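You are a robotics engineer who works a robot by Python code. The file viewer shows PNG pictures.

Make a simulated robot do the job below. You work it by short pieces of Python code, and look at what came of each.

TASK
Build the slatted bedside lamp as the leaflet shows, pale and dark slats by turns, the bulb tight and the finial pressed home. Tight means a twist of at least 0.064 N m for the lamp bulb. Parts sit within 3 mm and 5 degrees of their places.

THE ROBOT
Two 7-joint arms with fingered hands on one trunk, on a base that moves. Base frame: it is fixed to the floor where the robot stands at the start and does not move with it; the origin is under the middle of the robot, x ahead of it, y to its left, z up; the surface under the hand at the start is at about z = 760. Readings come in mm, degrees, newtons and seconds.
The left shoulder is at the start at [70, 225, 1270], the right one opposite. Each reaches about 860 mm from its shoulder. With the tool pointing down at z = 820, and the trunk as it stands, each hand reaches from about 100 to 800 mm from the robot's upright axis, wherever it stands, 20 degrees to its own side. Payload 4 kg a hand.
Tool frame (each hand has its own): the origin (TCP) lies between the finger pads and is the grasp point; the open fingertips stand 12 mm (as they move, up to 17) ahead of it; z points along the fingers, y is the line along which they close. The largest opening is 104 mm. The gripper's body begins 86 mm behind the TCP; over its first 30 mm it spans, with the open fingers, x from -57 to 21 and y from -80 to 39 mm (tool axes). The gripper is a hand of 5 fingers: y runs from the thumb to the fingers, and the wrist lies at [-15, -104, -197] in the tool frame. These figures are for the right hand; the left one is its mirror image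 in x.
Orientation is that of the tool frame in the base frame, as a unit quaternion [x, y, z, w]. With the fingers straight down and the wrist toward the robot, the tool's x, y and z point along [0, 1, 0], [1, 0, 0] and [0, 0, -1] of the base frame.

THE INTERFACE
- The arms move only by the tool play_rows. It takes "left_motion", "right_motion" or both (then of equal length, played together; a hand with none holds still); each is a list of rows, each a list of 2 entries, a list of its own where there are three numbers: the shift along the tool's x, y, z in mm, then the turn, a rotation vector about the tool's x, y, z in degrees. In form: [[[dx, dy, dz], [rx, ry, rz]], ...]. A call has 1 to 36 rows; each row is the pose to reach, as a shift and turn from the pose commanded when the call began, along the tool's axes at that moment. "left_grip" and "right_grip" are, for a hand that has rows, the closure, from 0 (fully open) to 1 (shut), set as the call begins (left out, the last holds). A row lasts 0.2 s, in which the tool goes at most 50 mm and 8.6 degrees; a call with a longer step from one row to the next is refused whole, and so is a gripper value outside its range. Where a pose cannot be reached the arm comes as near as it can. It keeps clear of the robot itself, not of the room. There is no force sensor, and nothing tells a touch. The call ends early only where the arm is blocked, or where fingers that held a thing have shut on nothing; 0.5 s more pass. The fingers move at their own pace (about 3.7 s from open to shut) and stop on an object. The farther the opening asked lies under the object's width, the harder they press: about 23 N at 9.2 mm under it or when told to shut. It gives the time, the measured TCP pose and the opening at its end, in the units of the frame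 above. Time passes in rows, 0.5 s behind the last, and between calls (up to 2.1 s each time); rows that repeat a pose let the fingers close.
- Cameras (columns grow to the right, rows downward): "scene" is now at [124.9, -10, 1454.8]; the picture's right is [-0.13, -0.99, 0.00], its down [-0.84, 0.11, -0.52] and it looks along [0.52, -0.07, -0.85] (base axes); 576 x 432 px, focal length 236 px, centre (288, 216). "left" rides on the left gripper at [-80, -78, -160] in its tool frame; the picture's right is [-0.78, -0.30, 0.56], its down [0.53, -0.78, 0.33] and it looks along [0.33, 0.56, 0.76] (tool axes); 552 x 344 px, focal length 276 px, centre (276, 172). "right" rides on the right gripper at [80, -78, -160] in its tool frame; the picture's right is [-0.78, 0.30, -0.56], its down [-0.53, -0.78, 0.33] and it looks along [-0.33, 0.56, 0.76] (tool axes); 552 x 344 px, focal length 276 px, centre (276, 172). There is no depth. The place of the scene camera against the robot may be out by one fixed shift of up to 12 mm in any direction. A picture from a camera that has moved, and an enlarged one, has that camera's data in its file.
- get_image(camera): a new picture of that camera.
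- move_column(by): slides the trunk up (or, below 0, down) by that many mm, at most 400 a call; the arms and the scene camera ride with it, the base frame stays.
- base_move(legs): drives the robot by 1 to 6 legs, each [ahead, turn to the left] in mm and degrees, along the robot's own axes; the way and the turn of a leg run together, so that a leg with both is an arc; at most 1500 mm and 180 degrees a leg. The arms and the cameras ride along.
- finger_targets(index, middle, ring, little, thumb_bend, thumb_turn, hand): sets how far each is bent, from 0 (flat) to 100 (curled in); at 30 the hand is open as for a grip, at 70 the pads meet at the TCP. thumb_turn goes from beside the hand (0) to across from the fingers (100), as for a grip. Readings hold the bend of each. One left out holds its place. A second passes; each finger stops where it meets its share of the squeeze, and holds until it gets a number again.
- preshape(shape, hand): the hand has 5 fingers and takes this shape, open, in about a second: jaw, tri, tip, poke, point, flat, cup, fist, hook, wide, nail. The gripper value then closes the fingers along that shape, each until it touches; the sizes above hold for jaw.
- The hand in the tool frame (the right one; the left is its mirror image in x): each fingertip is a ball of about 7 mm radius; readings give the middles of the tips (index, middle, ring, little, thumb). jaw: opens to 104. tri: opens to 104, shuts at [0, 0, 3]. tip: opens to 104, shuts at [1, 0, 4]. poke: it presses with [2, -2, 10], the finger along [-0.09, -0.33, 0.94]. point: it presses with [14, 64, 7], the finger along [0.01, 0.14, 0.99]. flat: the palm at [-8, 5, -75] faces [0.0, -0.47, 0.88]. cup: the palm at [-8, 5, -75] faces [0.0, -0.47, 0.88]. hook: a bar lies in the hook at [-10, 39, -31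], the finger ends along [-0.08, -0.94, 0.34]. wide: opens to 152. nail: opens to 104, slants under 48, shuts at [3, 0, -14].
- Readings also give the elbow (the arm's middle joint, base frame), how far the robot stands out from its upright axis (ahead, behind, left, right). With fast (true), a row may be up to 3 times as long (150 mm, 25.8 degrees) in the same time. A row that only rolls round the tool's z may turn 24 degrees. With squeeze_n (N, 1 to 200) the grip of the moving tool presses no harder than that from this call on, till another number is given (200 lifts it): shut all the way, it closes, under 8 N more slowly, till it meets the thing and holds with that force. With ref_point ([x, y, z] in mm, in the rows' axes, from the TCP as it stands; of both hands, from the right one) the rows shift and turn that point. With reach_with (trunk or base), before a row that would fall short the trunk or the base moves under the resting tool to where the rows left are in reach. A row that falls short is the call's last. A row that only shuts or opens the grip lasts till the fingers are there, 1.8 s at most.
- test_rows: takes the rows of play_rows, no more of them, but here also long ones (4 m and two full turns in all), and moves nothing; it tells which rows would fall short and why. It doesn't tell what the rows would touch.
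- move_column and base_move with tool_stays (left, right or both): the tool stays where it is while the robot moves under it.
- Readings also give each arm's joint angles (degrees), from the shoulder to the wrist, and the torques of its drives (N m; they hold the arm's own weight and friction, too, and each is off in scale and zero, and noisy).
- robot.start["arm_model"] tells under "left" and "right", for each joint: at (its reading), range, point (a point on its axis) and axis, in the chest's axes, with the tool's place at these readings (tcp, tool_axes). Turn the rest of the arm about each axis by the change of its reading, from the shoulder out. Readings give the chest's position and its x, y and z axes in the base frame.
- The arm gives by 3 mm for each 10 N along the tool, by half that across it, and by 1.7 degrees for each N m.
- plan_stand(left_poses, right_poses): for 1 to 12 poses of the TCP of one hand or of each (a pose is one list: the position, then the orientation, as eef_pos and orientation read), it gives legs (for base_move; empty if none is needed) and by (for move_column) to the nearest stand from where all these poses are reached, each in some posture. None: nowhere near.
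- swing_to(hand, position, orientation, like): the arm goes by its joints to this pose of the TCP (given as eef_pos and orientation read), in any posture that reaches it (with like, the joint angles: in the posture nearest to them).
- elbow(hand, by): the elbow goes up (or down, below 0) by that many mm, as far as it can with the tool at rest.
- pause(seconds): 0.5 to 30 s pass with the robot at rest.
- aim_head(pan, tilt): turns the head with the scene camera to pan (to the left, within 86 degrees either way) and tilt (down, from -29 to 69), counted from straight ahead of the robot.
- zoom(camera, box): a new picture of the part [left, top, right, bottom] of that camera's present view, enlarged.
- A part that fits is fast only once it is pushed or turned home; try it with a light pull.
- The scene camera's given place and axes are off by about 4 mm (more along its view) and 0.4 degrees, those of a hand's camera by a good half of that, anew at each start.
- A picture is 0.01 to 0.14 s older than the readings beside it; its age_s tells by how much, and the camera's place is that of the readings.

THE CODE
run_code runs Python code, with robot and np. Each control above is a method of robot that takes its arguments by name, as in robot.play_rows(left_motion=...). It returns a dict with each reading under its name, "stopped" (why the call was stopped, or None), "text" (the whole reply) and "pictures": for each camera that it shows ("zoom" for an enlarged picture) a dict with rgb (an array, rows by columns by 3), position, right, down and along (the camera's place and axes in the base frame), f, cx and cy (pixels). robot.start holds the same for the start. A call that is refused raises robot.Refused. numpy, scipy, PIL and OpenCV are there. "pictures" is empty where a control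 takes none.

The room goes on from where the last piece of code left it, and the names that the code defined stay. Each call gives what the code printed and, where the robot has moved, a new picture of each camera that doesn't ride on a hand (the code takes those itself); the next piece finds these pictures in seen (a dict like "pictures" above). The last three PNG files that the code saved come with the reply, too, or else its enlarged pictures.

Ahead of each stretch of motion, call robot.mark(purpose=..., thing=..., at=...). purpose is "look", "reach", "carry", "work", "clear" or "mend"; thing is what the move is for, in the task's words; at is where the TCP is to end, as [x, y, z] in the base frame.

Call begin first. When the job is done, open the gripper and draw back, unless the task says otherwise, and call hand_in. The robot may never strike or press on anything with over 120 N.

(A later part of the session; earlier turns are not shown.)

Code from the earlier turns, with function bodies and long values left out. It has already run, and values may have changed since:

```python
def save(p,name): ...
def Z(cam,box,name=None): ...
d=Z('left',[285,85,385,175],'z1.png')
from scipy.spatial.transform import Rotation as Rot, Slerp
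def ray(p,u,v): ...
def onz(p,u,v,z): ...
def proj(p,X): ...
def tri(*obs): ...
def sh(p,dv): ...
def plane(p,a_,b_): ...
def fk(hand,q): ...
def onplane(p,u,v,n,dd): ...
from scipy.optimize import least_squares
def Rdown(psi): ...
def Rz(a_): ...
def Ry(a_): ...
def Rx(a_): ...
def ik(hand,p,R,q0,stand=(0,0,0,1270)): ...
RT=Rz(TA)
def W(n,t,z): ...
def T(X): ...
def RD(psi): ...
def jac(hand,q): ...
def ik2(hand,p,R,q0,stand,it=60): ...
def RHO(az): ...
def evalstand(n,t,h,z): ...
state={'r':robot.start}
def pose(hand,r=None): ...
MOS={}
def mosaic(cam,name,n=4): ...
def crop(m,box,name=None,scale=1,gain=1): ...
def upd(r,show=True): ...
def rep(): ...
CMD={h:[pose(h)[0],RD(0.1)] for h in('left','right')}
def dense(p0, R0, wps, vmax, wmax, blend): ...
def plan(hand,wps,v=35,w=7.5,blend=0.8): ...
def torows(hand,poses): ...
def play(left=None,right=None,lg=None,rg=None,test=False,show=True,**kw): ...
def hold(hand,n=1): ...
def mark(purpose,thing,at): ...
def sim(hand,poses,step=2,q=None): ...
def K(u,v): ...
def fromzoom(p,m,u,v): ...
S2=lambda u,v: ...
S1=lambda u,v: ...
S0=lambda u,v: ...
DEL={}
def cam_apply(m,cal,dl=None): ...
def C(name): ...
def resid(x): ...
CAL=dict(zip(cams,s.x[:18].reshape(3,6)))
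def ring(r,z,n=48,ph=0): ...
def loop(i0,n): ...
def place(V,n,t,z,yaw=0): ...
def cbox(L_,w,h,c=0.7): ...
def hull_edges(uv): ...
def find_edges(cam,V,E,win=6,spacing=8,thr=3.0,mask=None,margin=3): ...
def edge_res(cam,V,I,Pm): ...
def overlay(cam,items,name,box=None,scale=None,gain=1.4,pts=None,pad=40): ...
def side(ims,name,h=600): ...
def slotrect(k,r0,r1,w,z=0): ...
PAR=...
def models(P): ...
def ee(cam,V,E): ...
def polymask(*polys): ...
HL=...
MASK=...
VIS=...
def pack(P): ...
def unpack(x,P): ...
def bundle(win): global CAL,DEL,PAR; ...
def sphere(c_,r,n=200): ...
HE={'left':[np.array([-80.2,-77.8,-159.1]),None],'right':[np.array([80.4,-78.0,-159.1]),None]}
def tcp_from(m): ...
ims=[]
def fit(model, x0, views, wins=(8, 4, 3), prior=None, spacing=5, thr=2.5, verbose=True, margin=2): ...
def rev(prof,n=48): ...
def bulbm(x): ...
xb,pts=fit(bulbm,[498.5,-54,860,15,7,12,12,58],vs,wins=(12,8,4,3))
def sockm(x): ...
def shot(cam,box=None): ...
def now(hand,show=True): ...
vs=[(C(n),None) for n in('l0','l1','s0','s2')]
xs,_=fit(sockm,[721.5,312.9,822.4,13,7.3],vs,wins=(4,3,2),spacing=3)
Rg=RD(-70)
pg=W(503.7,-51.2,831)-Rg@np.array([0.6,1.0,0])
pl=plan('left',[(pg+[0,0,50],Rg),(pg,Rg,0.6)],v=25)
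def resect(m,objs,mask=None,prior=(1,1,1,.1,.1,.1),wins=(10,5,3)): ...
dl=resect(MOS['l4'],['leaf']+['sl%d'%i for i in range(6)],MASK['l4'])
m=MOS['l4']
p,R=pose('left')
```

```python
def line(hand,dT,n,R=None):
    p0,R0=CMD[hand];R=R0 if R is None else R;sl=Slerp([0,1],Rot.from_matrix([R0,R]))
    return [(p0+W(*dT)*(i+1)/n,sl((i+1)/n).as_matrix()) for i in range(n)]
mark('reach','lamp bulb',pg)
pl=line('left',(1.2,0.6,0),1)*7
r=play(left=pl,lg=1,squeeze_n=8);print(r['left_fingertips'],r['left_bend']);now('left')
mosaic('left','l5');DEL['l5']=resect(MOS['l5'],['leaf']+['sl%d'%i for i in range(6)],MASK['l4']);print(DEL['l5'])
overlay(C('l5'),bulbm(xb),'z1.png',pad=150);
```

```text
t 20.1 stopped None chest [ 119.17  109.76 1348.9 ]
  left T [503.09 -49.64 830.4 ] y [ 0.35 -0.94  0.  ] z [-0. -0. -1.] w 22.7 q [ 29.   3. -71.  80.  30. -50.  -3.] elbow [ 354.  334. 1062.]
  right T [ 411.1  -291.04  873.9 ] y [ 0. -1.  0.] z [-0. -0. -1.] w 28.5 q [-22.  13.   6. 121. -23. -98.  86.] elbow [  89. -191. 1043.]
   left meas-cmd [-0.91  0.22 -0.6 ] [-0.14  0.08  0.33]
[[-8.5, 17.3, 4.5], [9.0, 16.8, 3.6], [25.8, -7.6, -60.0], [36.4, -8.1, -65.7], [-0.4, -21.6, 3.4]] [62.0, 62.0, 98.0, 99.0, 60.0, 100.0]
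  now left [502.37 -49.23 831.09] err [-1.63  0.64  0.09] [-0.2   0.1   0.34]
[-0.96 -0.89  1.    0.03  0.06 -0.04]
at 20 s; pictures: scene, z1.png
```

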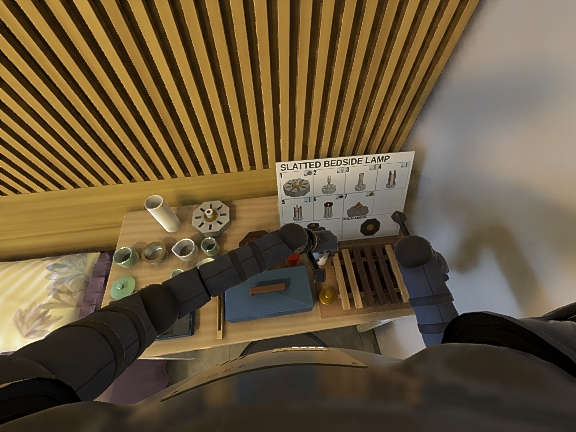

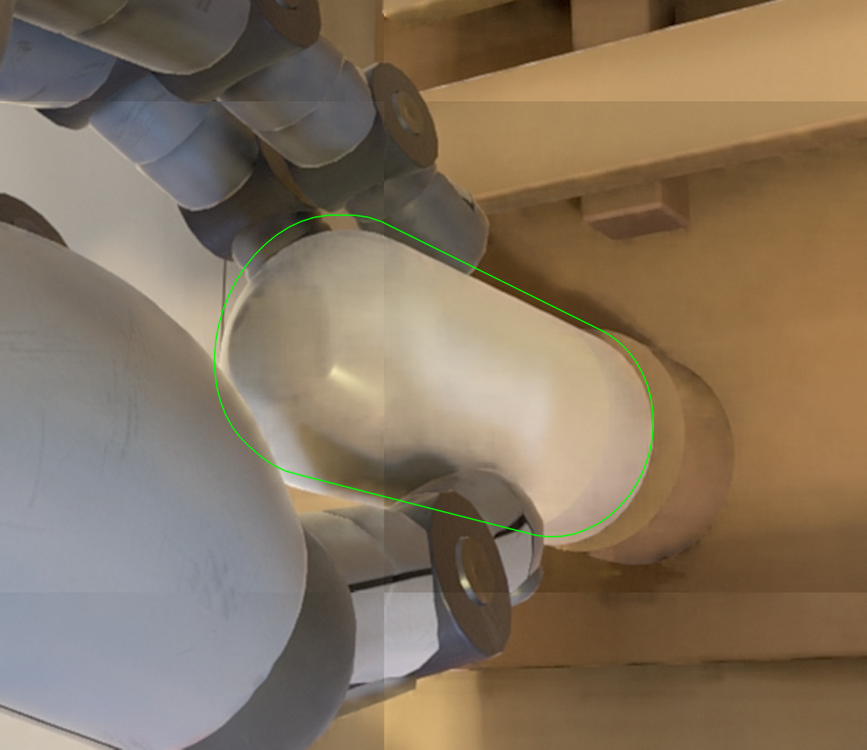

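```python
LC=np.array([721.35,312.6])
p0=CMD['left'][0]
pl=plan('left',[(p0+[0,0,35],RD(-70),0.4),(p0+[0,0,75],RD(-70),0.8),(W(525,30,955),RD(-45)),(W(630,220,955),RD(25)),(W(LC[0],LC[1],910),RD(68))],blend=1.0)
sim('left',pl,4);print(play(left=pl,test=True))
mark('carry','lamp bulb',pl[-1][0])
r=play(left=pl);print(r['left_fingertips']);now('left')
mosaic('left','l6');mosaic('scene','s6')
crop(MOS['l6'],[900,500,1800,1376],'z1.png',1,gain=1.3);crop(MOS['s6'],[680,700,1000,1000],'z2.png',2.5,gain=1.3);
```

```text
[504. -50. 832.] [ 25.   2. -66.  80.  29. -52.  -8.] 0.0 [ 336.  327. 1053.]
[505. -47. 888.] [ 28.   3. -66.  89.  29. -61.  -3.] 0.0 [ 352.  337. 1062.]
[526.  28. 950.] [ 22.   9. -57. 108.  14. -76.  18.] 0.0 [ 324.  373. 1050.]
[569. 110. 955.] [ 18.  12. -48. 112.   0. -84.  36.] 0.0 [ 301.  387. 1042.]
[613. 190. 955.] [ 19.  12. -42. 109.  -8. -93.  55.] 0.0 [ 309.  393. 1047.]
[669. 259. 936.] [ 27.  12. -40.  93. -10. -99.  76.] 0.0 [ 350.  393. 1066.]
[720. 311. 911.] [  38.   11.  -42.   70.   -5. -100.   96.] 0.0 [ 402.  384. 1101.]
[721. 313. 910.] [  38.   11.  -42.   69.   -5. -100.   97.] 0.0 [ 403.  383. 1102.]
(26, 'every row is in reach\nleft fingertips at the last pose, as now bent (base frame): [[771.0, 223.0, 906.0], [756.0, 232.0, 906.0], [730.0, 219.0, 970.0], [720.0, 223.0, 976.0], [745.0, 194.0, 907.0]]')
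t 25.6 stopped None chest [ 119.37  109.78 1348.9 ]
  left T [719.51 310.3  910.1 ] y [ 0.37  0.93 -0.01] z [-0.   -0.01 -1.  ] w 22.6 q [ 33.   3. -27.  70. -20. -98.  87.] elbow [ 381.  343. 1083.]
  right T [ 411.2  -291.03  873.8 ] y [ 0. -1.  0.] z [-0. -0. -1.] w 28.5 q [-22.  13.   6. 121. -23. -98.  86.] elbow [  89. -191. 1043.]
   left meas-cmd [-1.84 -2.3   0.1 ] [-0.34  0.04  0.04]
[[-8.5, 17.3, 4.5], [9.0, 16.8, 3.6], [25.4, -4.0, -66.0], [37.3, -4.9, -70.3], [-0.6, -21.1, 2.7]]
  now left [720.19 312.1  910.24] err [-1.16 -0.5   0.24] [-0.2   0.12  0.03]
at 26 s; pictures: scene, z1.png, z2.png
```

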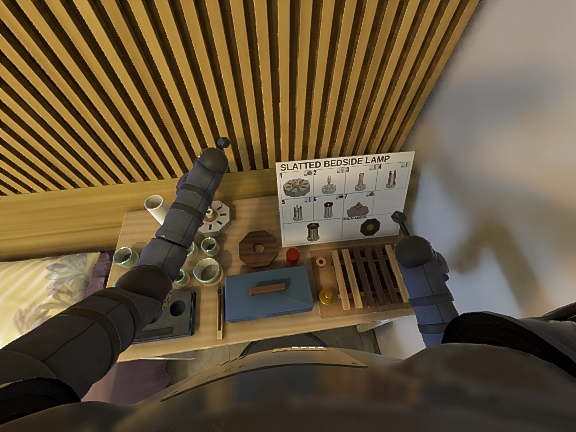

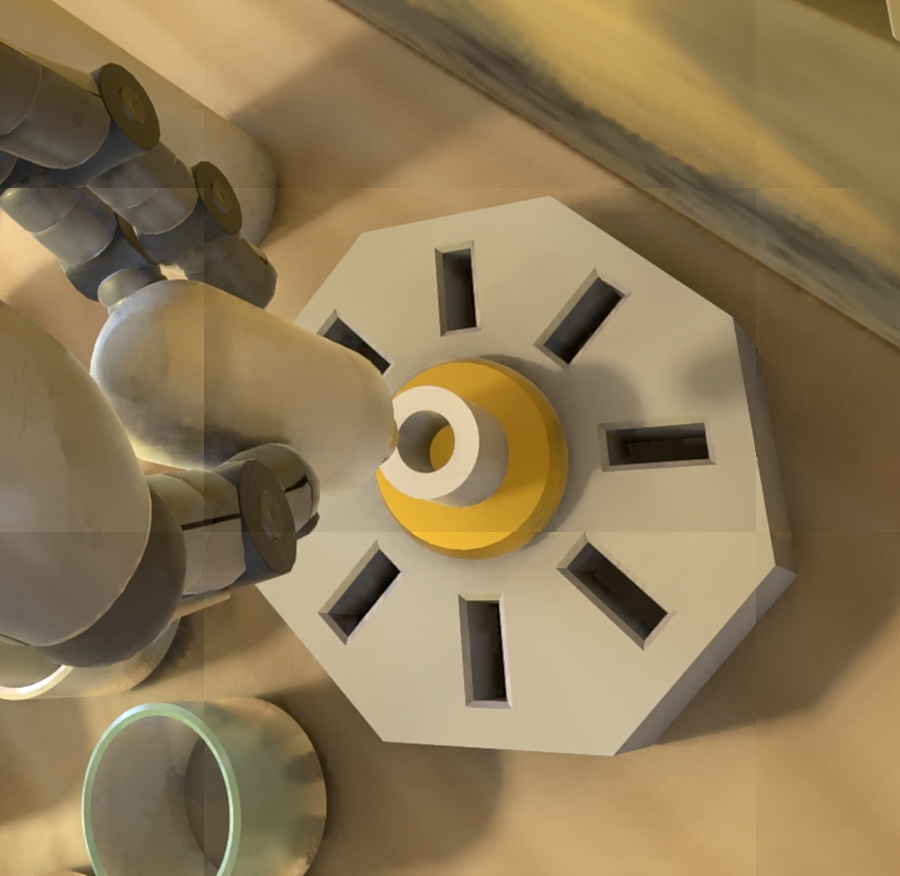

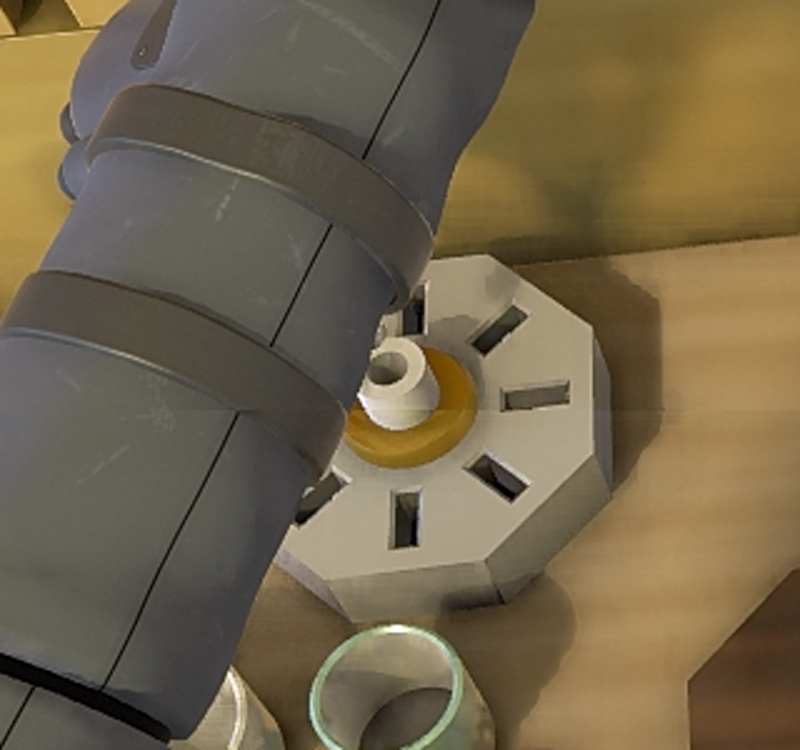

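```python
BULBP=np.array([(60,280),(200,260),(330,320),(410,400),(405,480),(330,520),(320,580),(60,600)])+[900,500]
MASK['l6']=polymask(np.array([(0,0),(180,40),(290,260),(300,580),(0,700)])+[900,500],BULBP)
DEL['l6']=resect(MOS['l6'],['base'],MASK['l6']);print(DEL['l6'])
VIS['l6']=['base'];VIS['l4']=['leaf']+['sl%d'%i for i in range(6)];VIS['l5']=VIS['l4']
SD=np.array([.6,.6,.6,.05,.05,.05])
for win in (4,3): s,f,A=bundle(win)
sd=unpack(np.sqrt(np.diag(np.linalg.inv(s.jac.T@s.jac))),A)
for k,v in unpack(s.x,A).items(): print(k,v,'+-',sd[k][:6])
vs=[(C(n),None) for n in('l3','r0','s0','s2')]+[(C('l4'),MASK['l4'])]
xb,pts=fit(bulbm,xb,vs,wins=(5,3))
vs=[(C(n),None) for n in('l0','l1','s0','s2')]+[(C('l6'),MASK['l6'])]
xs,_=fit(sockm,xs,vs,wins=(4,3,2),spacing=3)
def slotm(x):
    b_=PAR['base'];return [(place(np.vstack([slotrect(k,x[0],x[1],x[2],x[3]) for k in range(8)]),*b_[:4]),sum([loop(4*k,4) for k in range(8)],[]))]
xo,_=fit(slotm,[30,56,11,0],[(C('l6'),MASK['l6'])],wins=(4,3,2),prior=[3,3,3,.001],thr=1.5)
xi,_=fit(slotm,[32,54,7.5,-2.5],[(C('l6'),MASK['l6'])],wins=(4,3,2),prior=[3,3,3,3],thr=1.5)
overlay(C('l6'),slotm(xo)+slotm(xi)+sockm(xs),'z1.png');
```

```text
[-0.95  0.68 -0.57 -0.03 -0.05  0.01]
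cscene [ 2.54  5.33  4.7  -0.09  0.17 -0.2 ] +- [1.13 1.84 1.79 0.11 0.08 0.08]
cleft [ 0.52  1.92  0.11 -0.13  0.08  0.23] +- [1.14 0.76 1.5  0.06 0.06 0.06]
cright [ 1.59 -3.76  0.91  0.01 -0.03 -0.12] +- [1.17 0.92 1.53 0.08 0.07 0.07]
ds0 [-0.04  0.1  -0.06 -0.   -0.01  0.  ] +- [0.53 0.53 0.51 0.04 0.04 0.04]
ds2 [ 0.05 -0.07  0.09 -0.    0.01 -0.  ] +- [0.53 0.53 0.51 0.04 0.04 0.04]
dl0 [-0.53 -0.1  -0.83  0.01 -0.04 -0.01] +- [0.46 0.45 0.4  0.04 0.04 0.04]
dl1 [ 0.29  0.08 -0.07 -0.01  0.02  0.  ] +- [0.48 0.46 0.43 0.04 0.04 0.04]
dl3 [ 0.88  0.38  0.46 -0.03  0.04  0.01] +- [0.38 0.35 0.34 0.03 0.04 0.03]
dr0 [ 0.18 -0.39 -0.95  0.02 -0.    0.02] +- [0.44 0.47 0.45 0.04 0.04 0.04]
dr1 [ 0.05 -0.41  0.91  0.01 -0.   -0.03] +- [0.41 0.44 0.44 0.04 0.04 0.04]
dr2 [-0.13  0.59  0.08 -0.02  0.    0.  ] +- [0.51 0.5  0.49 0.05 0.05 0.05]
dl6 [-0.26  0.04 -0.35  0.   -0.01  0.  ] +- [0.51 0.51 0.46 0.05 0.05 0.05]
dl4 [-0.5   0.29  0.02  0.02 -0.02  0.05] +- [0.38 0.35 0.35 0.04 0.04 0.04]
dl5 [ 0.15 -0.58  0.78 -0.    0.02 -0.04] +- [0.37 0.35 0.34 0.04 0.04 0.03]
base [721.89 313.31 794.1    0.66  66.08  33.    57.    10.5   10.     6.    40.  ] +- [  0.54   0.53   2.01   0.12   0.1  100.  ]
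cap [582.27 151.96 776.78   0.65  66.11  18.  ] +- [  0.39   0.38   2.01   0.15   0.12 100.  ]
leaf [ 576.43 -141.21  763.93   -0.72   59.95  421.22  301.18] +- [0.51 0.52 2.01 0.08 0.09 0.7 ]
sl [ 190.54   22.22    7.28  777.8   442.49 -100.16   -1.22  441.71 -137.86   -1.22  441.25 -175.67   -1.2   440.44 -213.39   -1.16  439.59 -251.1    -1.17
  439.17 -288.82   -1.17  438.4  -326.55   -1.17  437.22 -364.31   -1.16] +- [0.42 0.08 0.12 2.02 0.43 0.41]
wall [823.22 899.72   0.69] +- [0.76 2.04 0.09]
fit [504.13 -51.04 847.19  15.15  14.3   12.     3.04  59.04] +- [ 0.12  0.05  0.57  0.03  0.25 20.    0.7   0.59] ['v0/0 n84 0.31', 'v1/0 n66 0.24', 'v2/0 n64 0.26', 'v3/0 n58 0.33', 'v4/0 n83 0.10']
fit [721.89 313.3  822.16  13.17   7.26] +- [0.04 0.05 0.1  0.03 0.05] ['v0/0 n48 0.15', 'v1/0 n48 0.19', 'v2/0 n34 0.13', 'v3/0 n36 0.17', 'v4/0 n67 0.11']
fit [29.66 56.19 11.32 -0.  ] +- [0.07 0.05 0.03 0.  ] ['v0/0 n333 0.19']
fit [32.14 53.89  8.17 -1.37] +- [0.07 0.11 0.04 0.06] ['v0/0 n253 0.11']
at 26 s; pictures: z1.png
```

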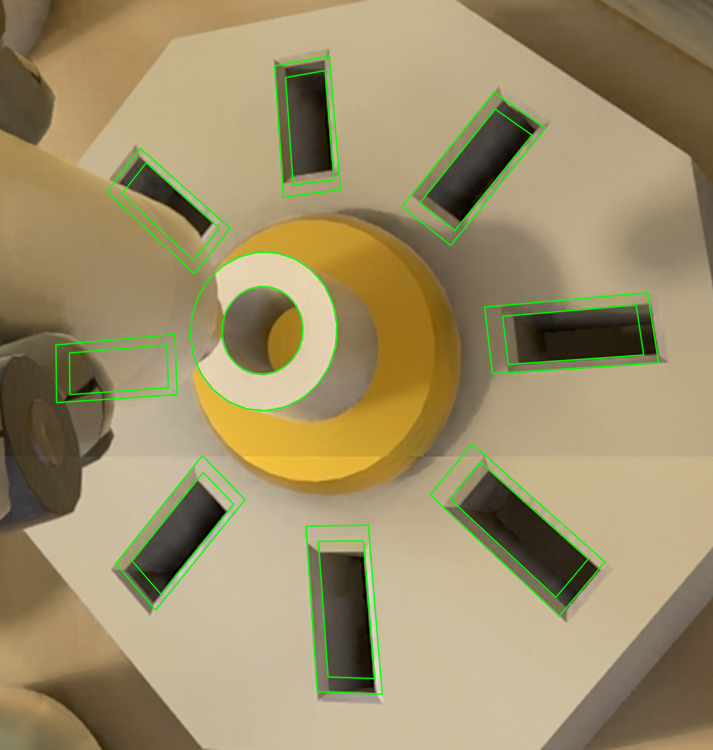

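```python
xo,_=fit(slotm,[31.8,58.2,11.3,0],[(C('l6'),MASK['l6'])],wins=(3,2),prior=[3,3,3,.001],thr=1.5)
xi,_=fit(slotm,[33.5,56.5,8,-1.5],[(C('l6'),MASK['l6'])],wins=(3,2),prior=[3,3,3,3],thr=1.5)
LC=PAR['base'][:2].copy();ZB=PAR['base'][2];YB=PAR['base'][3]
def truepose(nm):
    m=MOS[nm];return tcp_from(cam_apply(m,np.zeros(6),DEL.get(nm,np.zeros(6))))
for nm in('l4','l5','l6'):print(nm,T(truepose(nm)[0]))
def posed(V,x): return (V@Rot.from_rotvec(np.radians(x[3:6] if len(x)>5 else [x[3],x[4],0])).as_matrix().T+x[:3])@RT.T
BV=rev([(14.3,59.0),(15.15,56.0),(15.15,0)])
bm=lambda x:[(posed(BV,x),'hull')]
mk=polymask(np.array([(0,250),(95,370),(150,470),(215,455),(290,430),(330,480),(330,600),(0,600)])+[900,500],np.array([(385,415),(420,415),(420,465),(380,465)])+[900,500])
x5,_=fit(bm,[504,-50.5,788.2,-1,0],[(C('l5'),mk)],prior=[3,3,.1,3,3],wins=(14,8,4,3))
z6=788.2+T(truepose('l6')[0])[2]-T(truepose('l5')[0])[2]
x6,pts=fit(bm,[720.5,311.5,z6,1,0],[(C('l6'),mk)],prior=[3,3,.5,3,3],wins=(14,8,4,3),thr=1.5)
for nm,x in(('l5',x5),('l6',x6)):
    p,R=truepose(nm);ax=posed(np.array([[0,0,0],[0,0,40.]]),x);print(nm,(ax-p)@R)
print('tip',T(posed(np.array([[0,0,-24.]]),x6)[0]))
scr=[(posed(ring(7,-20,24),x6),loop(0,24)),(posed(ring(7,-8,24),x6),loop(0,24))]
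side([overlay(C('l6'),bm(x6)+scr,None,pts=pts[0]),overlay(C('s6'),scr+sockm(xs),None,pad=15)],'z1.png')
Z('right',[0,0,552,344],'z2.png')
crop(MOS['r0'],[1150,420,1270,530],'z3.png',6);
```

```text
fit [32.35 57.66 11.33 -0.  ] +- [0.04 0.04 0.03 0.  ] ['v0/0 n348 0.11']
fit [33.92 56.1   8.16 -1.4 ] +- [0.04 0.04 0.03 0.05] ['v0/0 n287 0.09']
l4 [501.12 -50.79 829.63]
l5 [502.43 -50.06 830.56]
l6 [720.02 312.03 910.66]
fit [504.56 -50.04 788.19  -0.96  -1.48] +- [0.08 0.06 0.1  0.08 0.12] ['v0/0 n82 0.16']
fit [718.63 313.15 868.11   1.53   0.26] +- [0.07 0.15 0.31 0.19 0.11] ['v0/0 n79 0.31']
l5 [[ 2.16  0.61 42.36]
 [ 1.29 -0.27  2.38]]
l6 [[ 1.67  0.69 42.55]
 [ 1.14 -0.39  2.56]]
tip [718.53 313.79 844.12]
at 26 s; pictures: z1.png, z2.png, z3.png
```

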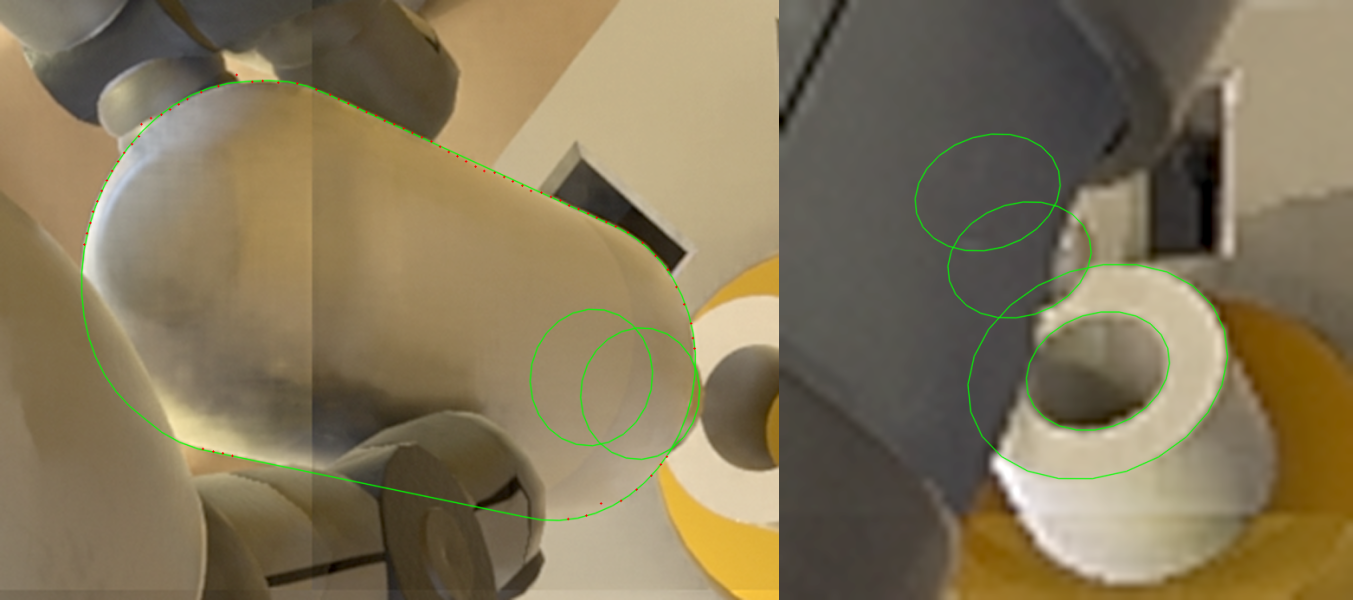

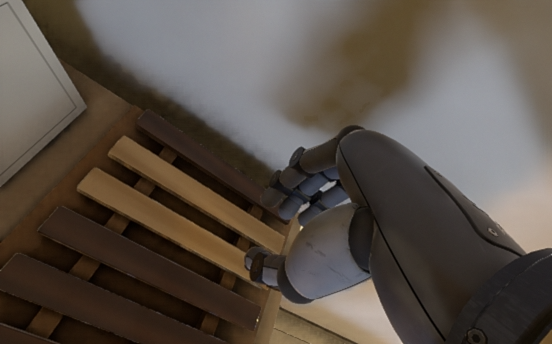

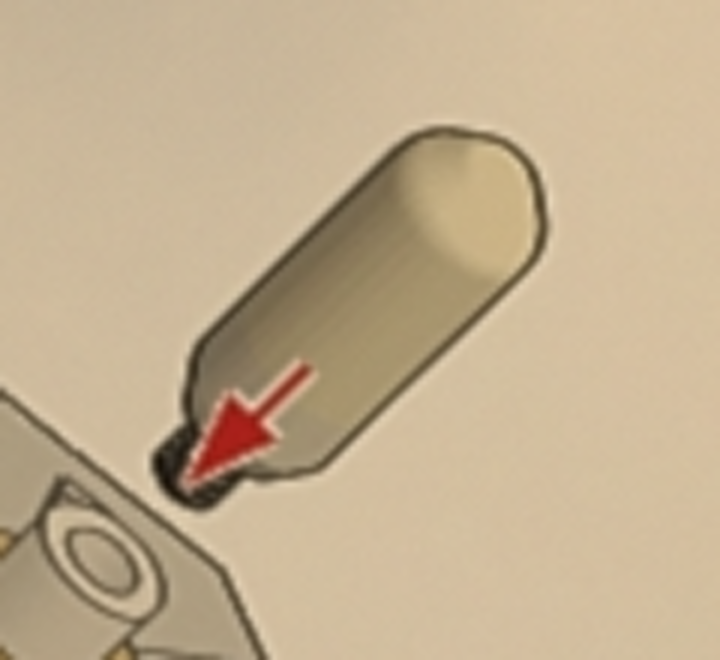

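```python
def corrected(hand,pivot,target,dR):
    # command that moves world point 'pivot' (riding with the tool) to 'target' with world turn dR
    p,R=CMD[hand];return target+dR@(p-pivot),dR@R
def Wrot(v): return Rot.from_rotvec(RT@np.radians(v)).as_matrix()
tip=posed(np.array([[0,0,-25.]]),x6)[0];dR=Wrot([-1.5,-0.26,0])
w1=corrected('left',tip,W(LC[0],LC[1],830),dR);w2=corrected('left',tip,W(LC[0],LC[1],817),dR)
pl=plan('left',[(*w1,1),(*w2,0.5)],v=7,blend=0.4)
mark('carry','lamp bulb',pl[-1][0])
r=play(left=pl);print(r['left_fingertips'],r['left_joint torques']);now('left')
def patch(cam,name,x0,y0,nx,ny,n=4):
    w,h=(576,432) if cam=='scene' else (552,344)
    big=np.zeros((h*n,w*n,3),np.uint8)
    for i in range(ny):
        for j in range(nx):
            l_,t_=x0+j*w//n,y0+i*h//n
            p=Z(cam,[l_,t_,l_+w//n,t_+h//n]);big[t_*n:t_*n+h,l_*n:l_*n+w]=p['rgb']
    m=dict(p);m['cx']=w*n/2;m['cy']=h*n/2;m['rgb']=big;m['cam']=cam;m['read']={k:v for k,v in state['r'].items() if k not in('pictures','arm_model')}
    MOS[name]=m;DEL.pop(name,None);return m
def bulbcheck(nm,zg,mk=mk,out='z1.png'):
    patch('left',nm,210,160,2,2);DEL[nm]=resect(MOS[nm],['base'],MASK['l6']);p,R=truepose(nm)
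    print('del',DEL[nm],'true',T(p),'true-cmd',T(p-CMD['left'][0]))
    x,pts=fit(bm,[LC[0],LC[1],zg,0,0],[(C(nm),mk)],prior=[2,2,2,3,3],wins=(14,8,4,3),thr=1.5)
    print('in tool',(posed(np.array([[0,0,0],[0,0,40.]]),x)-p)@R)
    overlay(C(nm),bm(x)+sockm(xs),out,pts=pts[0],pad=80);return x
x7=bulbcheck('l7',842)
```

```text
t 27.2 stopped None chest [ 119.27  109.77 1348.9 ]
  left T [721.73 314.03 883.  ] y [ 0.38  0.93 -0.02] z [ 0.   -0.02 -1.  ] w 22.5 q [ 32.   3. -27.  65. -20. -93.  89.] elbow [ 379.  342. 1079.]
  right T [ 411.19 -290.93  873.9 ] y [ 0. -1.  0.] z [-0. -0. -1.] w 28.5 q [-22.  13.   6. 121. -23. -98.  86.] elbow [  89. -191. 1043.]
   left meas-cmd [-2.68  0.18 -0.9 ] [ 0.43  0.05 -0.1 ]
[[-8.5, 17.3, 4.5], [9.0, 16.8, 3.6], [25.4, -4.0, -66.0], [37.3, -4.9, -70.3], [-0.1, -21.5, 2.7]] [19.81, -1.64, 1.07, 7.75, -0.5, 0.02, -0.07]
  now left [722.55 313.91 884.23] err [-1.86  0.06  0.32] [ 0.41  0.05 -0.08]
del [ 0.81 -0.37  0.06  0.    0.02 -0.03] true [723.41 313.63 883.81] true-cmd [-1.01 -0.22 -0.09]
fit [722.09 314.13 841.24   0.47  -0.15] +- [0.07 0.16 0.36 0.21 0.12] ['v0/0 n78 0.23']
in tool [[ 1.88  0.66 42.55]
 [ 1.4  -0.33  2.56]]
at 27 s; pictures: scene, z1.png
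```

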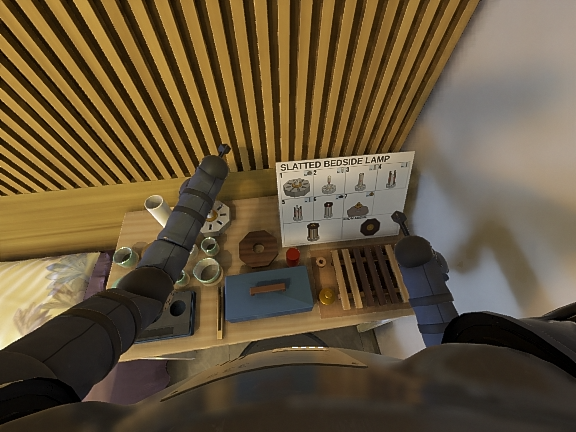

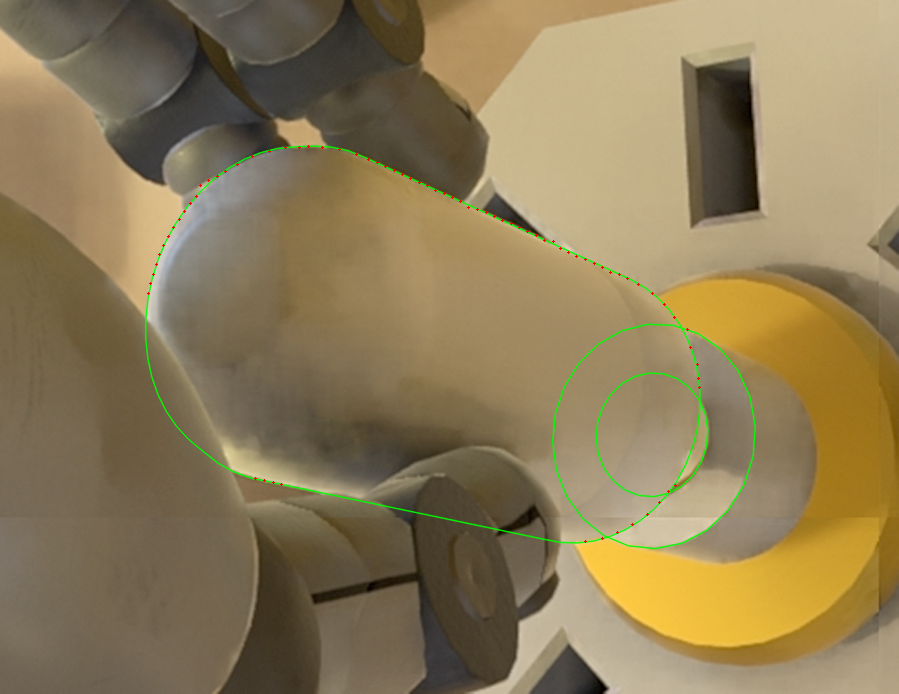

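```python
pl=line('left',(-0.2,-0.7,-6),3)
mark('carry','lamp bulb',pl[-1][0])
r=play(left=pl);print(r['left_fingertips'],r['left_joint torques'])
x8=bulbcheck('l8',836)
```

```text
t 28.1 stopped None chest [ 118.79  110.31 1349.  ]
  left T [722.45 313.22 879.4 ] y [ 0.37  0.93 -0.02] z [ 0.01 -0.03 -1.  ] w 22.5 q [ 32.   2. -27.  65. -20. -92.  89.] elbow [ 379.  341. 1083.]
  right T [ 410.64 -289.89  875.9 ] y [ 0. -1.  0.] z [-0. -0. -1.] w 28.5 q [-22.  13.   6. 121. -23. -98.  86.] elbow [  89. -191. 1043.]
   left meas-cmd [-1.77  0.07  1.5 ] [-0.03 -0.01  0.04]
[[-8.5, 17.3, 4.5], [9.8, 18.1, 4.2], [25.4, -4.0, -66.0], [37.3, -4.9, -70.3], [0.4, -20.2, 3.2]] [17.72, -2.77, 0.68, 6.73, 0.15, 0.25, -0.14]
del [ 0.94 -0.89 -0.17  0.08  0.03 -0.04] true [723.13 313.55 879.95] true-cmd [-1.09  0.4   2.04]
fit [721.65 314.12 837.57  -0.09   0.09] +- [0.07 0.16 0.34 0.2  0.12] ['v0/0 n79 0.29']
in tool [[ 2.09  0.87 42.35]
 [ 1.58  0.11  2.36]]
at 28 s; pictures: scene, z1.png
```

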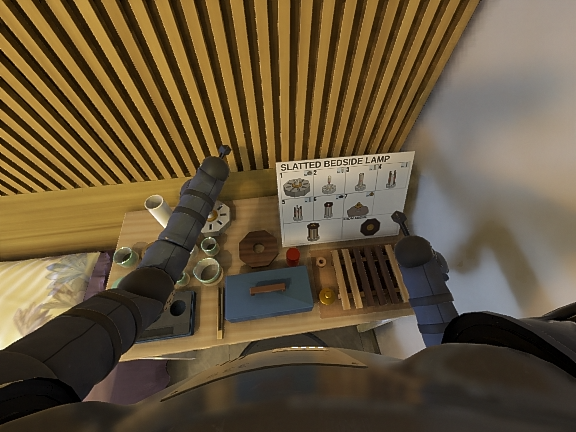

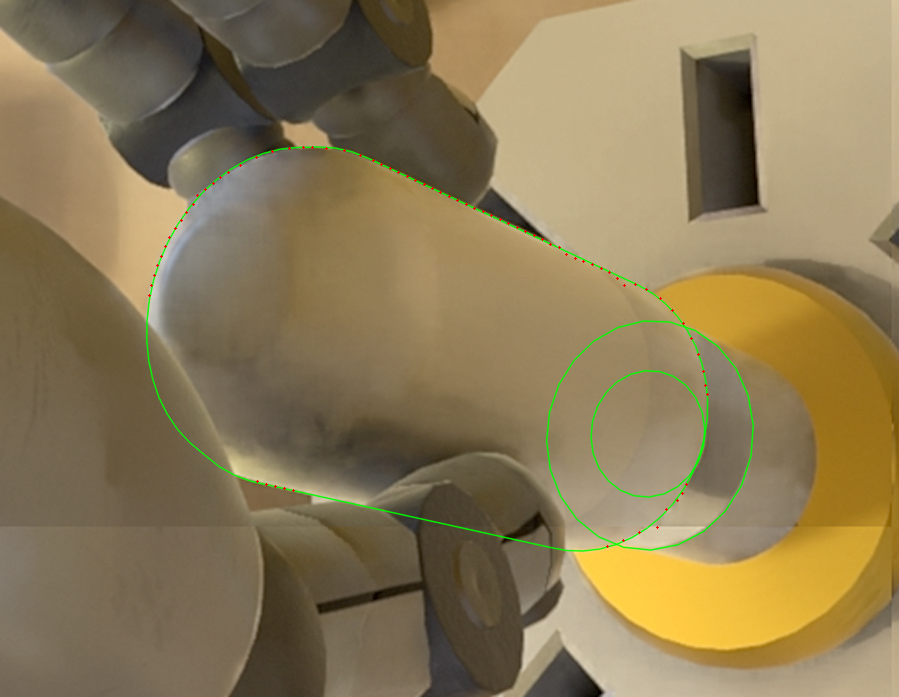

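```python
def turn(hand,pivot,ang,dz,step=12,dxy=(0,0)):
    p,R=CMD[hand];n=int(np.ceil(abs(ang)/step))+2;v=np.ones(n);v[[0,-1]]=0.35;v[[1,-2]]=0.7;s_=np.cumsum(v)/v.sum()
    return [(pivot+Rz(ang*k)@(p-pivot)+W(dxy[0],dxy[1],dz)*k,Rz(ang*k)@R) for k in s_]
piv=W(LC[0]+1.0,LC[1]+0.2,880)
pl=turn('left',piv,-165,-1.2,10)
print(play(left=pl,test=True));sim('left',pl,6)
mark('work','lamp bulb',pl[-1][0])
r=play(left=pl);print(r['left_fingertips'],r['left_joint torques'])
x9=bulbcheck('l9',836.3)
Z('scene',[180,180,240,240],'z2.png');
```

```text
(19, 'every row is in reach\nleft fingertips at the last pose, as now bent (base frame): [[742.0, 199.0, 872.0], [759.0, 194.0, 872.0], [781.0, 209.0, 942.0], [793.0, 207.0, 947.0], [760.0, 233.0, 874.0]]')
[724. 313. 878.] [ 35.   9. -38.  66.  -9. -92.  93.] 0.0 [ 390.  374. 1090.]
[723. 312. 877.] [ 22.  15. -23.  81.   4. -65.  33.] 0.0 [ 328.  411. 1059.]
[722. 312. 877.] [ 29.  16. -14.  67.  46. -68. -47.] 0.0 [ 359.  422. 1080.]
[722. 314. 877.] [  52.   13.  -25.   28.   64.  -84. -103.] 0.0 [ 453.  401. 1163.]
t 32.4 stopped None chest [ 118.88  108.91 1349.7 ]
  left T [720.59 311.26 878.9 ] y [-0.12 -0.99 -0.02] z [-0.01  0.02 -1.  ] w 22.4 q [  54.   18.  -47.   30.   85.  -79. -100.] elbow [ 454.  419. 1172.]
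  right T [ 410.98 -290.15  875.6 ] y [ 0. -1.  0.] z [-0. -0. -1.] w 28.5 q [-22.  13.   6. 120. -23. -98.  86.] elbow [  89. -191. 1043.]
   left meas-cmd [-0.92 -2.26  2.2 ] [-0.12 -0.17 -0.01]
[[-8.3, 15.9, 3.8], [9.0, 15.9, 4.0], [25.4, -4.0, -66.0], [37.3, -4.9, -70.3], [-1.1, -20.9, 3.0]] [20.31, 1.53, 1.72, 3.8, 0.43, -0.8, -0.05]
del [ 0.02 -0.7   0.13  0.05 -0.02 -0.06] true [720.51 311.98 878.47] true-cmd [-1.   -1.54  1.77]
fit [722.28 312.8  836.46  -0.2   -0.2 ] +- [0.15 0.21 0.62 0.29 0.2 ] ['v0/0 n75 0.09']
in tool [[ 2.06 -0.27 42.  ]
 [ 1.53 -1.12  2.01]]
at 32 s; pictures: scene, z1.png, z2.png
```

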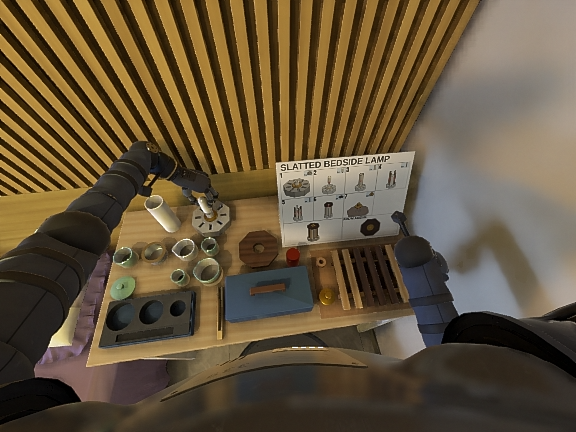

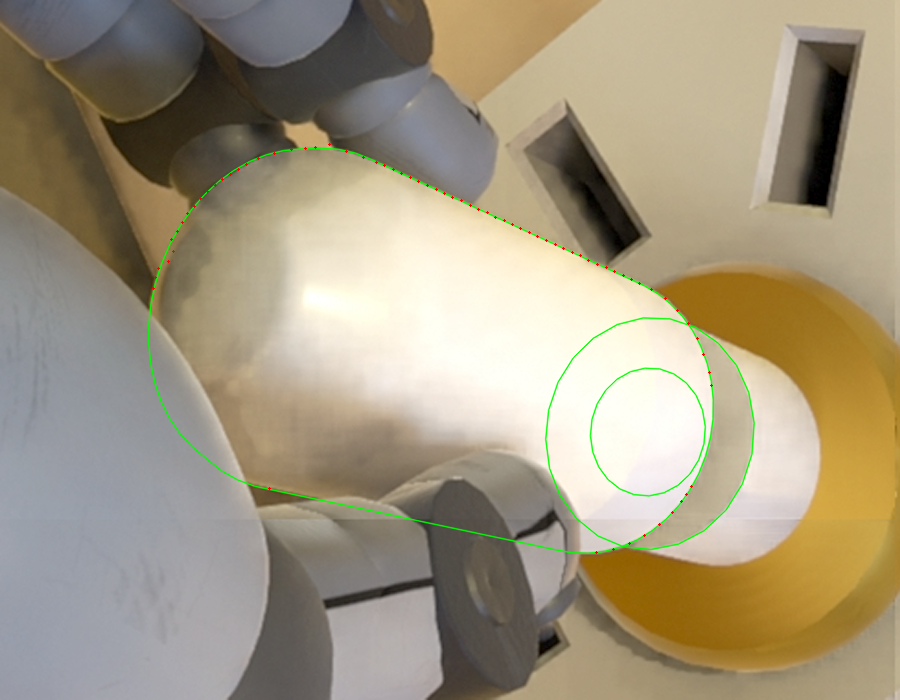

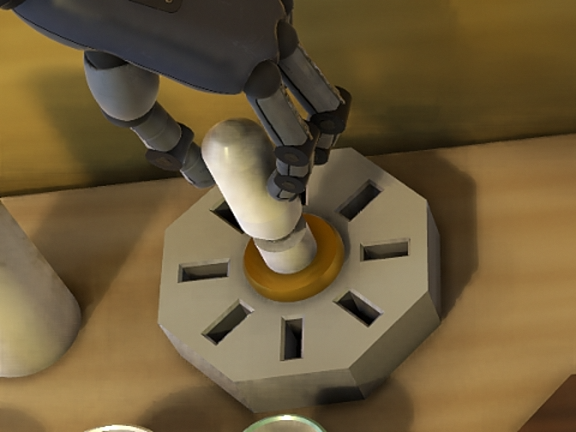

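```python
def smooth(n):
    v=np.ones(n)
    if n>4: v[[0,-1]]=0.35;v[[1,-2]]=0.7
    return np.cumsum(v)/v.sum()
def screwpose(psi,z):
    R=RD(psi);o=np.array([1.0,np.interp(psi,[-97,68],[1.3,0.1])])
    return W(LC[0]+o[0],LC[1]+o[1],z)-R@np.array([1.3,-0.5,0]),R
def back(psi0,psi1,z0,z1):
    n=int(abs(psi1-psi0)/19)+3
    pl=hold('left',2)+[screwpose(psi0+(psi1-psi0)*k,z0+(z1-z0)*k) for k in smooth(n)]
    mark('work','lamp bulb',pl[-1][0]);return play(left=pl,lg=0.6,show=False)
def stroke(psi0,psi1,z0,dz,sq=8,step=11):
    n=int(abs(psi1-psi0)/step)+3
    pl=hold('left',4)+[screwpose(psi0+(psi1-psi0)*k,z0+dz*k) for k in smooth(n)]
    mark('work','lamp bulb',pl[-1][0]);r=play(left=pl,lg=1,squeeze_n=sq,show=False);print(r['t'],r['left_grip_width'],r['left_fingertips'],r['left_joint torques']);return r
def bulbz(nm):
    return fit(bm,[LC[0],LC[1],835,0,0],[(C(nm),mk)],prior=[.01,.01,5,.01,.01],wins=(10,5,3),thr=1.5)[0][2]
for nm in('l8','l9'): bulbz(nm)
r=back(-97,68,876.7,877.5);print(r['t'],r['left_grip_width'],r['left_joint torques'])
x_=bulbcheck('l10',836.3);bulbz('l10')
```

```text
fit [721.89 313.31 836.76  -0.     0.  ] +- [0.01 0.01 0.09 0.01 0.01] ['v0/0 n74 0.82']
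fit [721.89 313.31 837.05  -0.     0.  ] +- [0.01 0.01 0.08 0.01 0.01] ['v0/0 n77 0.33']
   left meas-cmd [-0.92 -2.46  0.4 ] [-0.13 -0.1   0.15]
36.1 41.0 [18.99, -1.15, 1.18, 7.75, -0.51, -0.02, -0.1]
del [ 0.33  0.29 -0.51  0.05  0.05  0.07] true [723.21 312.36 878.37] true-cmd [-1.07 -1.03  0.87]
fit [721.58 314.28 835.86   0.03   0.06] +- [0.07 0.15 0.32 0.2  0.12] ['v0/0 n83 0.36']
in tool [[ 2.33  1.19 42.5 ]
 [ 2.18  1.17  2.5 ]]
fit [721.89 313.31 837.26   0.     0.  ] +- [0.01 0.01 0.08 0.01 0.01] ['v0/0 n84 0.60']
at 36 s; pictures: scene, z1.png
```

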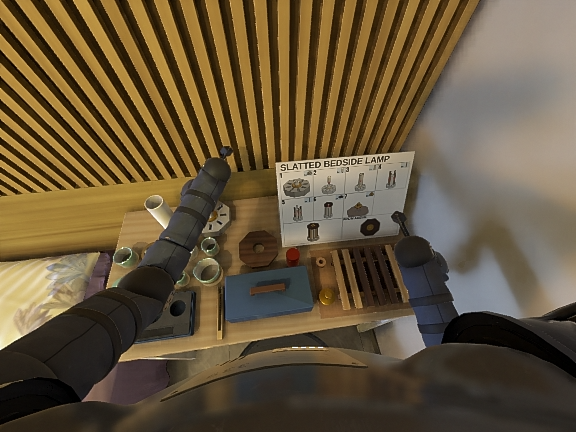

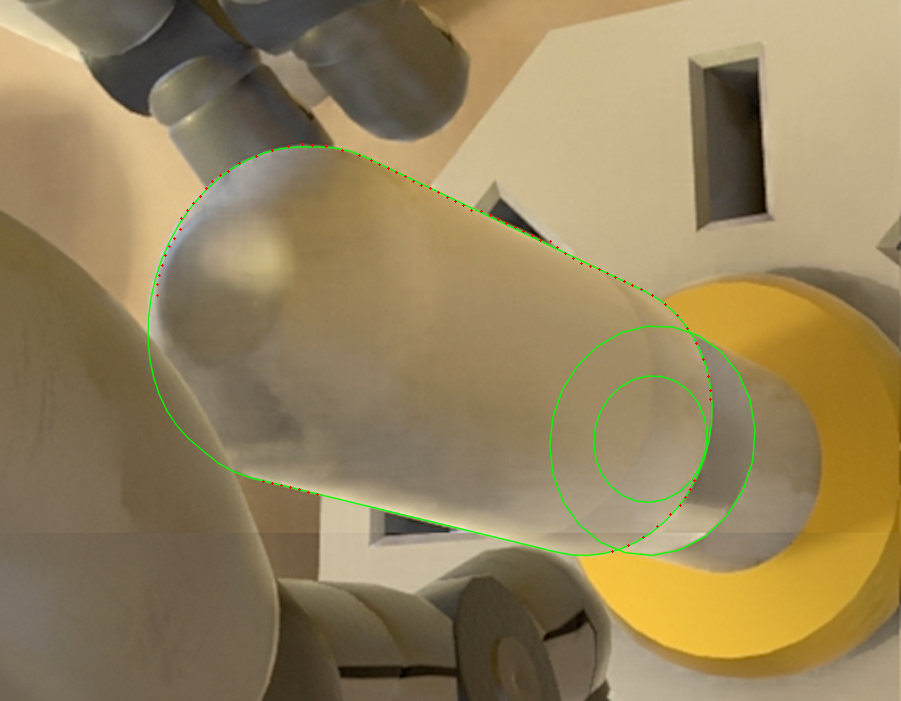

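```python
r=stroke(68,-97,877.5,-1.6)
x_=bulbcheck('l11',835);bulbz('l11')
SZ={}
def scenebulb(k):
    SZ[k]=shot('scene',[190,190,226,227]);return SZ[k]
save(scenebulb(2),'z2.png')
```

```text
left meas-cmd [-0.57  0.16 -0.2 ] [-0.    0.11  0.11]
41.8 23.8 [[-9.2, 16.7, 3.7], [9.1, 19.1, 3.7], [25.1, -4.6, -65.4], [37.1, -6.4, -69.7], [0.2, -20.0, 3.3]] [22.23, 2.53, 1.96, 3.49, 0.25, -0.68, -0.07]
del [ 0.02 -1.29 -0.32  0.05 -0.01 -0.04] true [719.97 313.92 876.15] true-cmd [-1.56 -0.36  0.25]
fit [722.32 312.84 835.11  -0.31  -0.17] +- [0.09 0.13 0.32 0.17 0.15] ['v0/0 n83 0.11']
in tool [[ 2.41  0.69 41.04]
 [ 2.31  0.58  1.04]]
fit [721.9  313.32 835.71  -0.     0.01] +- [0.01 0.01 0.09 0.01 0.01] ['v0/0 n83 0.71']
at 42 s; pictures: scene, z1.png, z2.png
```

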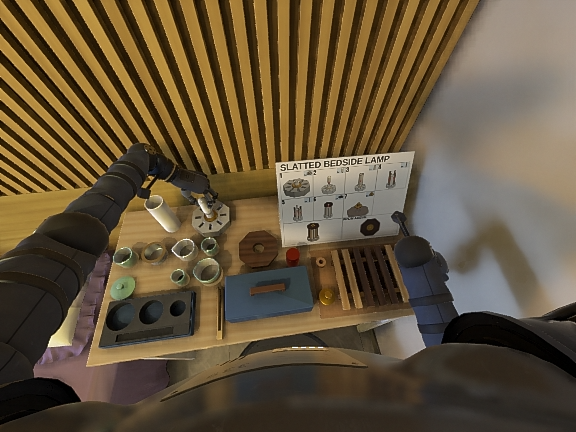

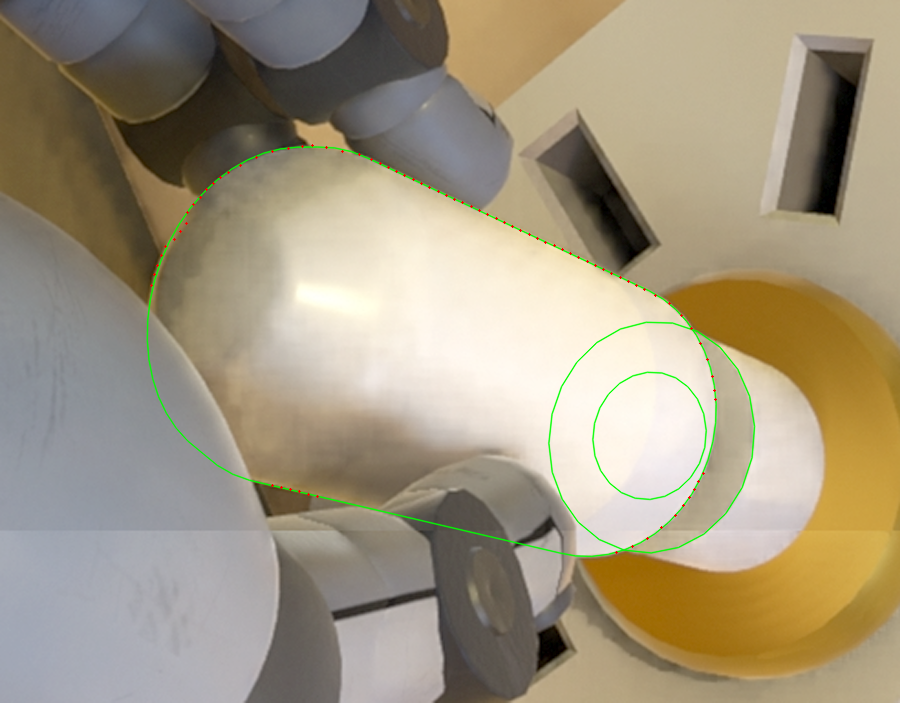

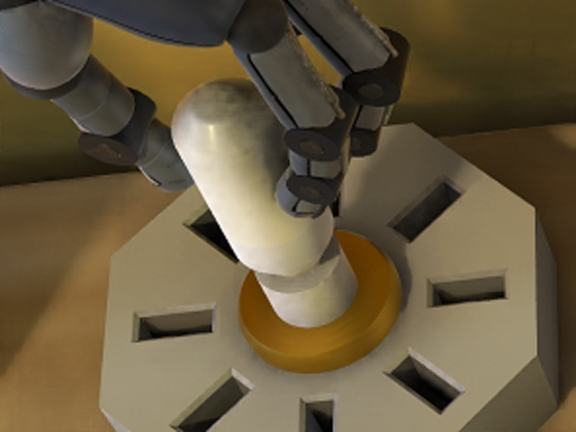

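```python
r=back(-97,68,875.9,875.9)
r=stroke(68,-97,875.9,-1.3)
x_=bulbcheck('l12',834);bulbz('l12')
save(scenebulb(3),'z2.png')
```

```text
left meas-cmd [-2.28  0.88  1.7 ] [ 0.23 -0.03  0.27]
   left meas-cmd [-1.83 -0.92  1.3 ] [-0.23 -0.12 -0.23]
51.3 22.0 [[-8.8, 16.9, 4.7], [9.1, 17.7, 3.8], [25.2, -5.7, -64.9], [37.7, -6.0, -69.7], [1.6, -20.9, 2.9]] [23.3, 2.95, 2.58, 4.47, 0.29, -0.01, -0.1]
del [-0.42  0.37  0.72  0.   -0.03 -0.01] true [720.13 313.02 875.26] true-cmd [-1.4  -1.26  0.66]
fit [722.38 312.76 833.74  -0.06   0.05] +- [0.1  0.15 0.36 0.19 0.16] ['v0/0 n78 0.12']
in tool [[ 2.1  -0.28 41.54]
 [ 2.29 -0.08  1.54]]
fit [721.9  313.32 834.58  -0.     0.01] +- [0.01 0.01 0.09 0.01 0.01] ['v0/0 n80 0.96']
at 51 s; pictures: scene, z1.png, z2.png
```

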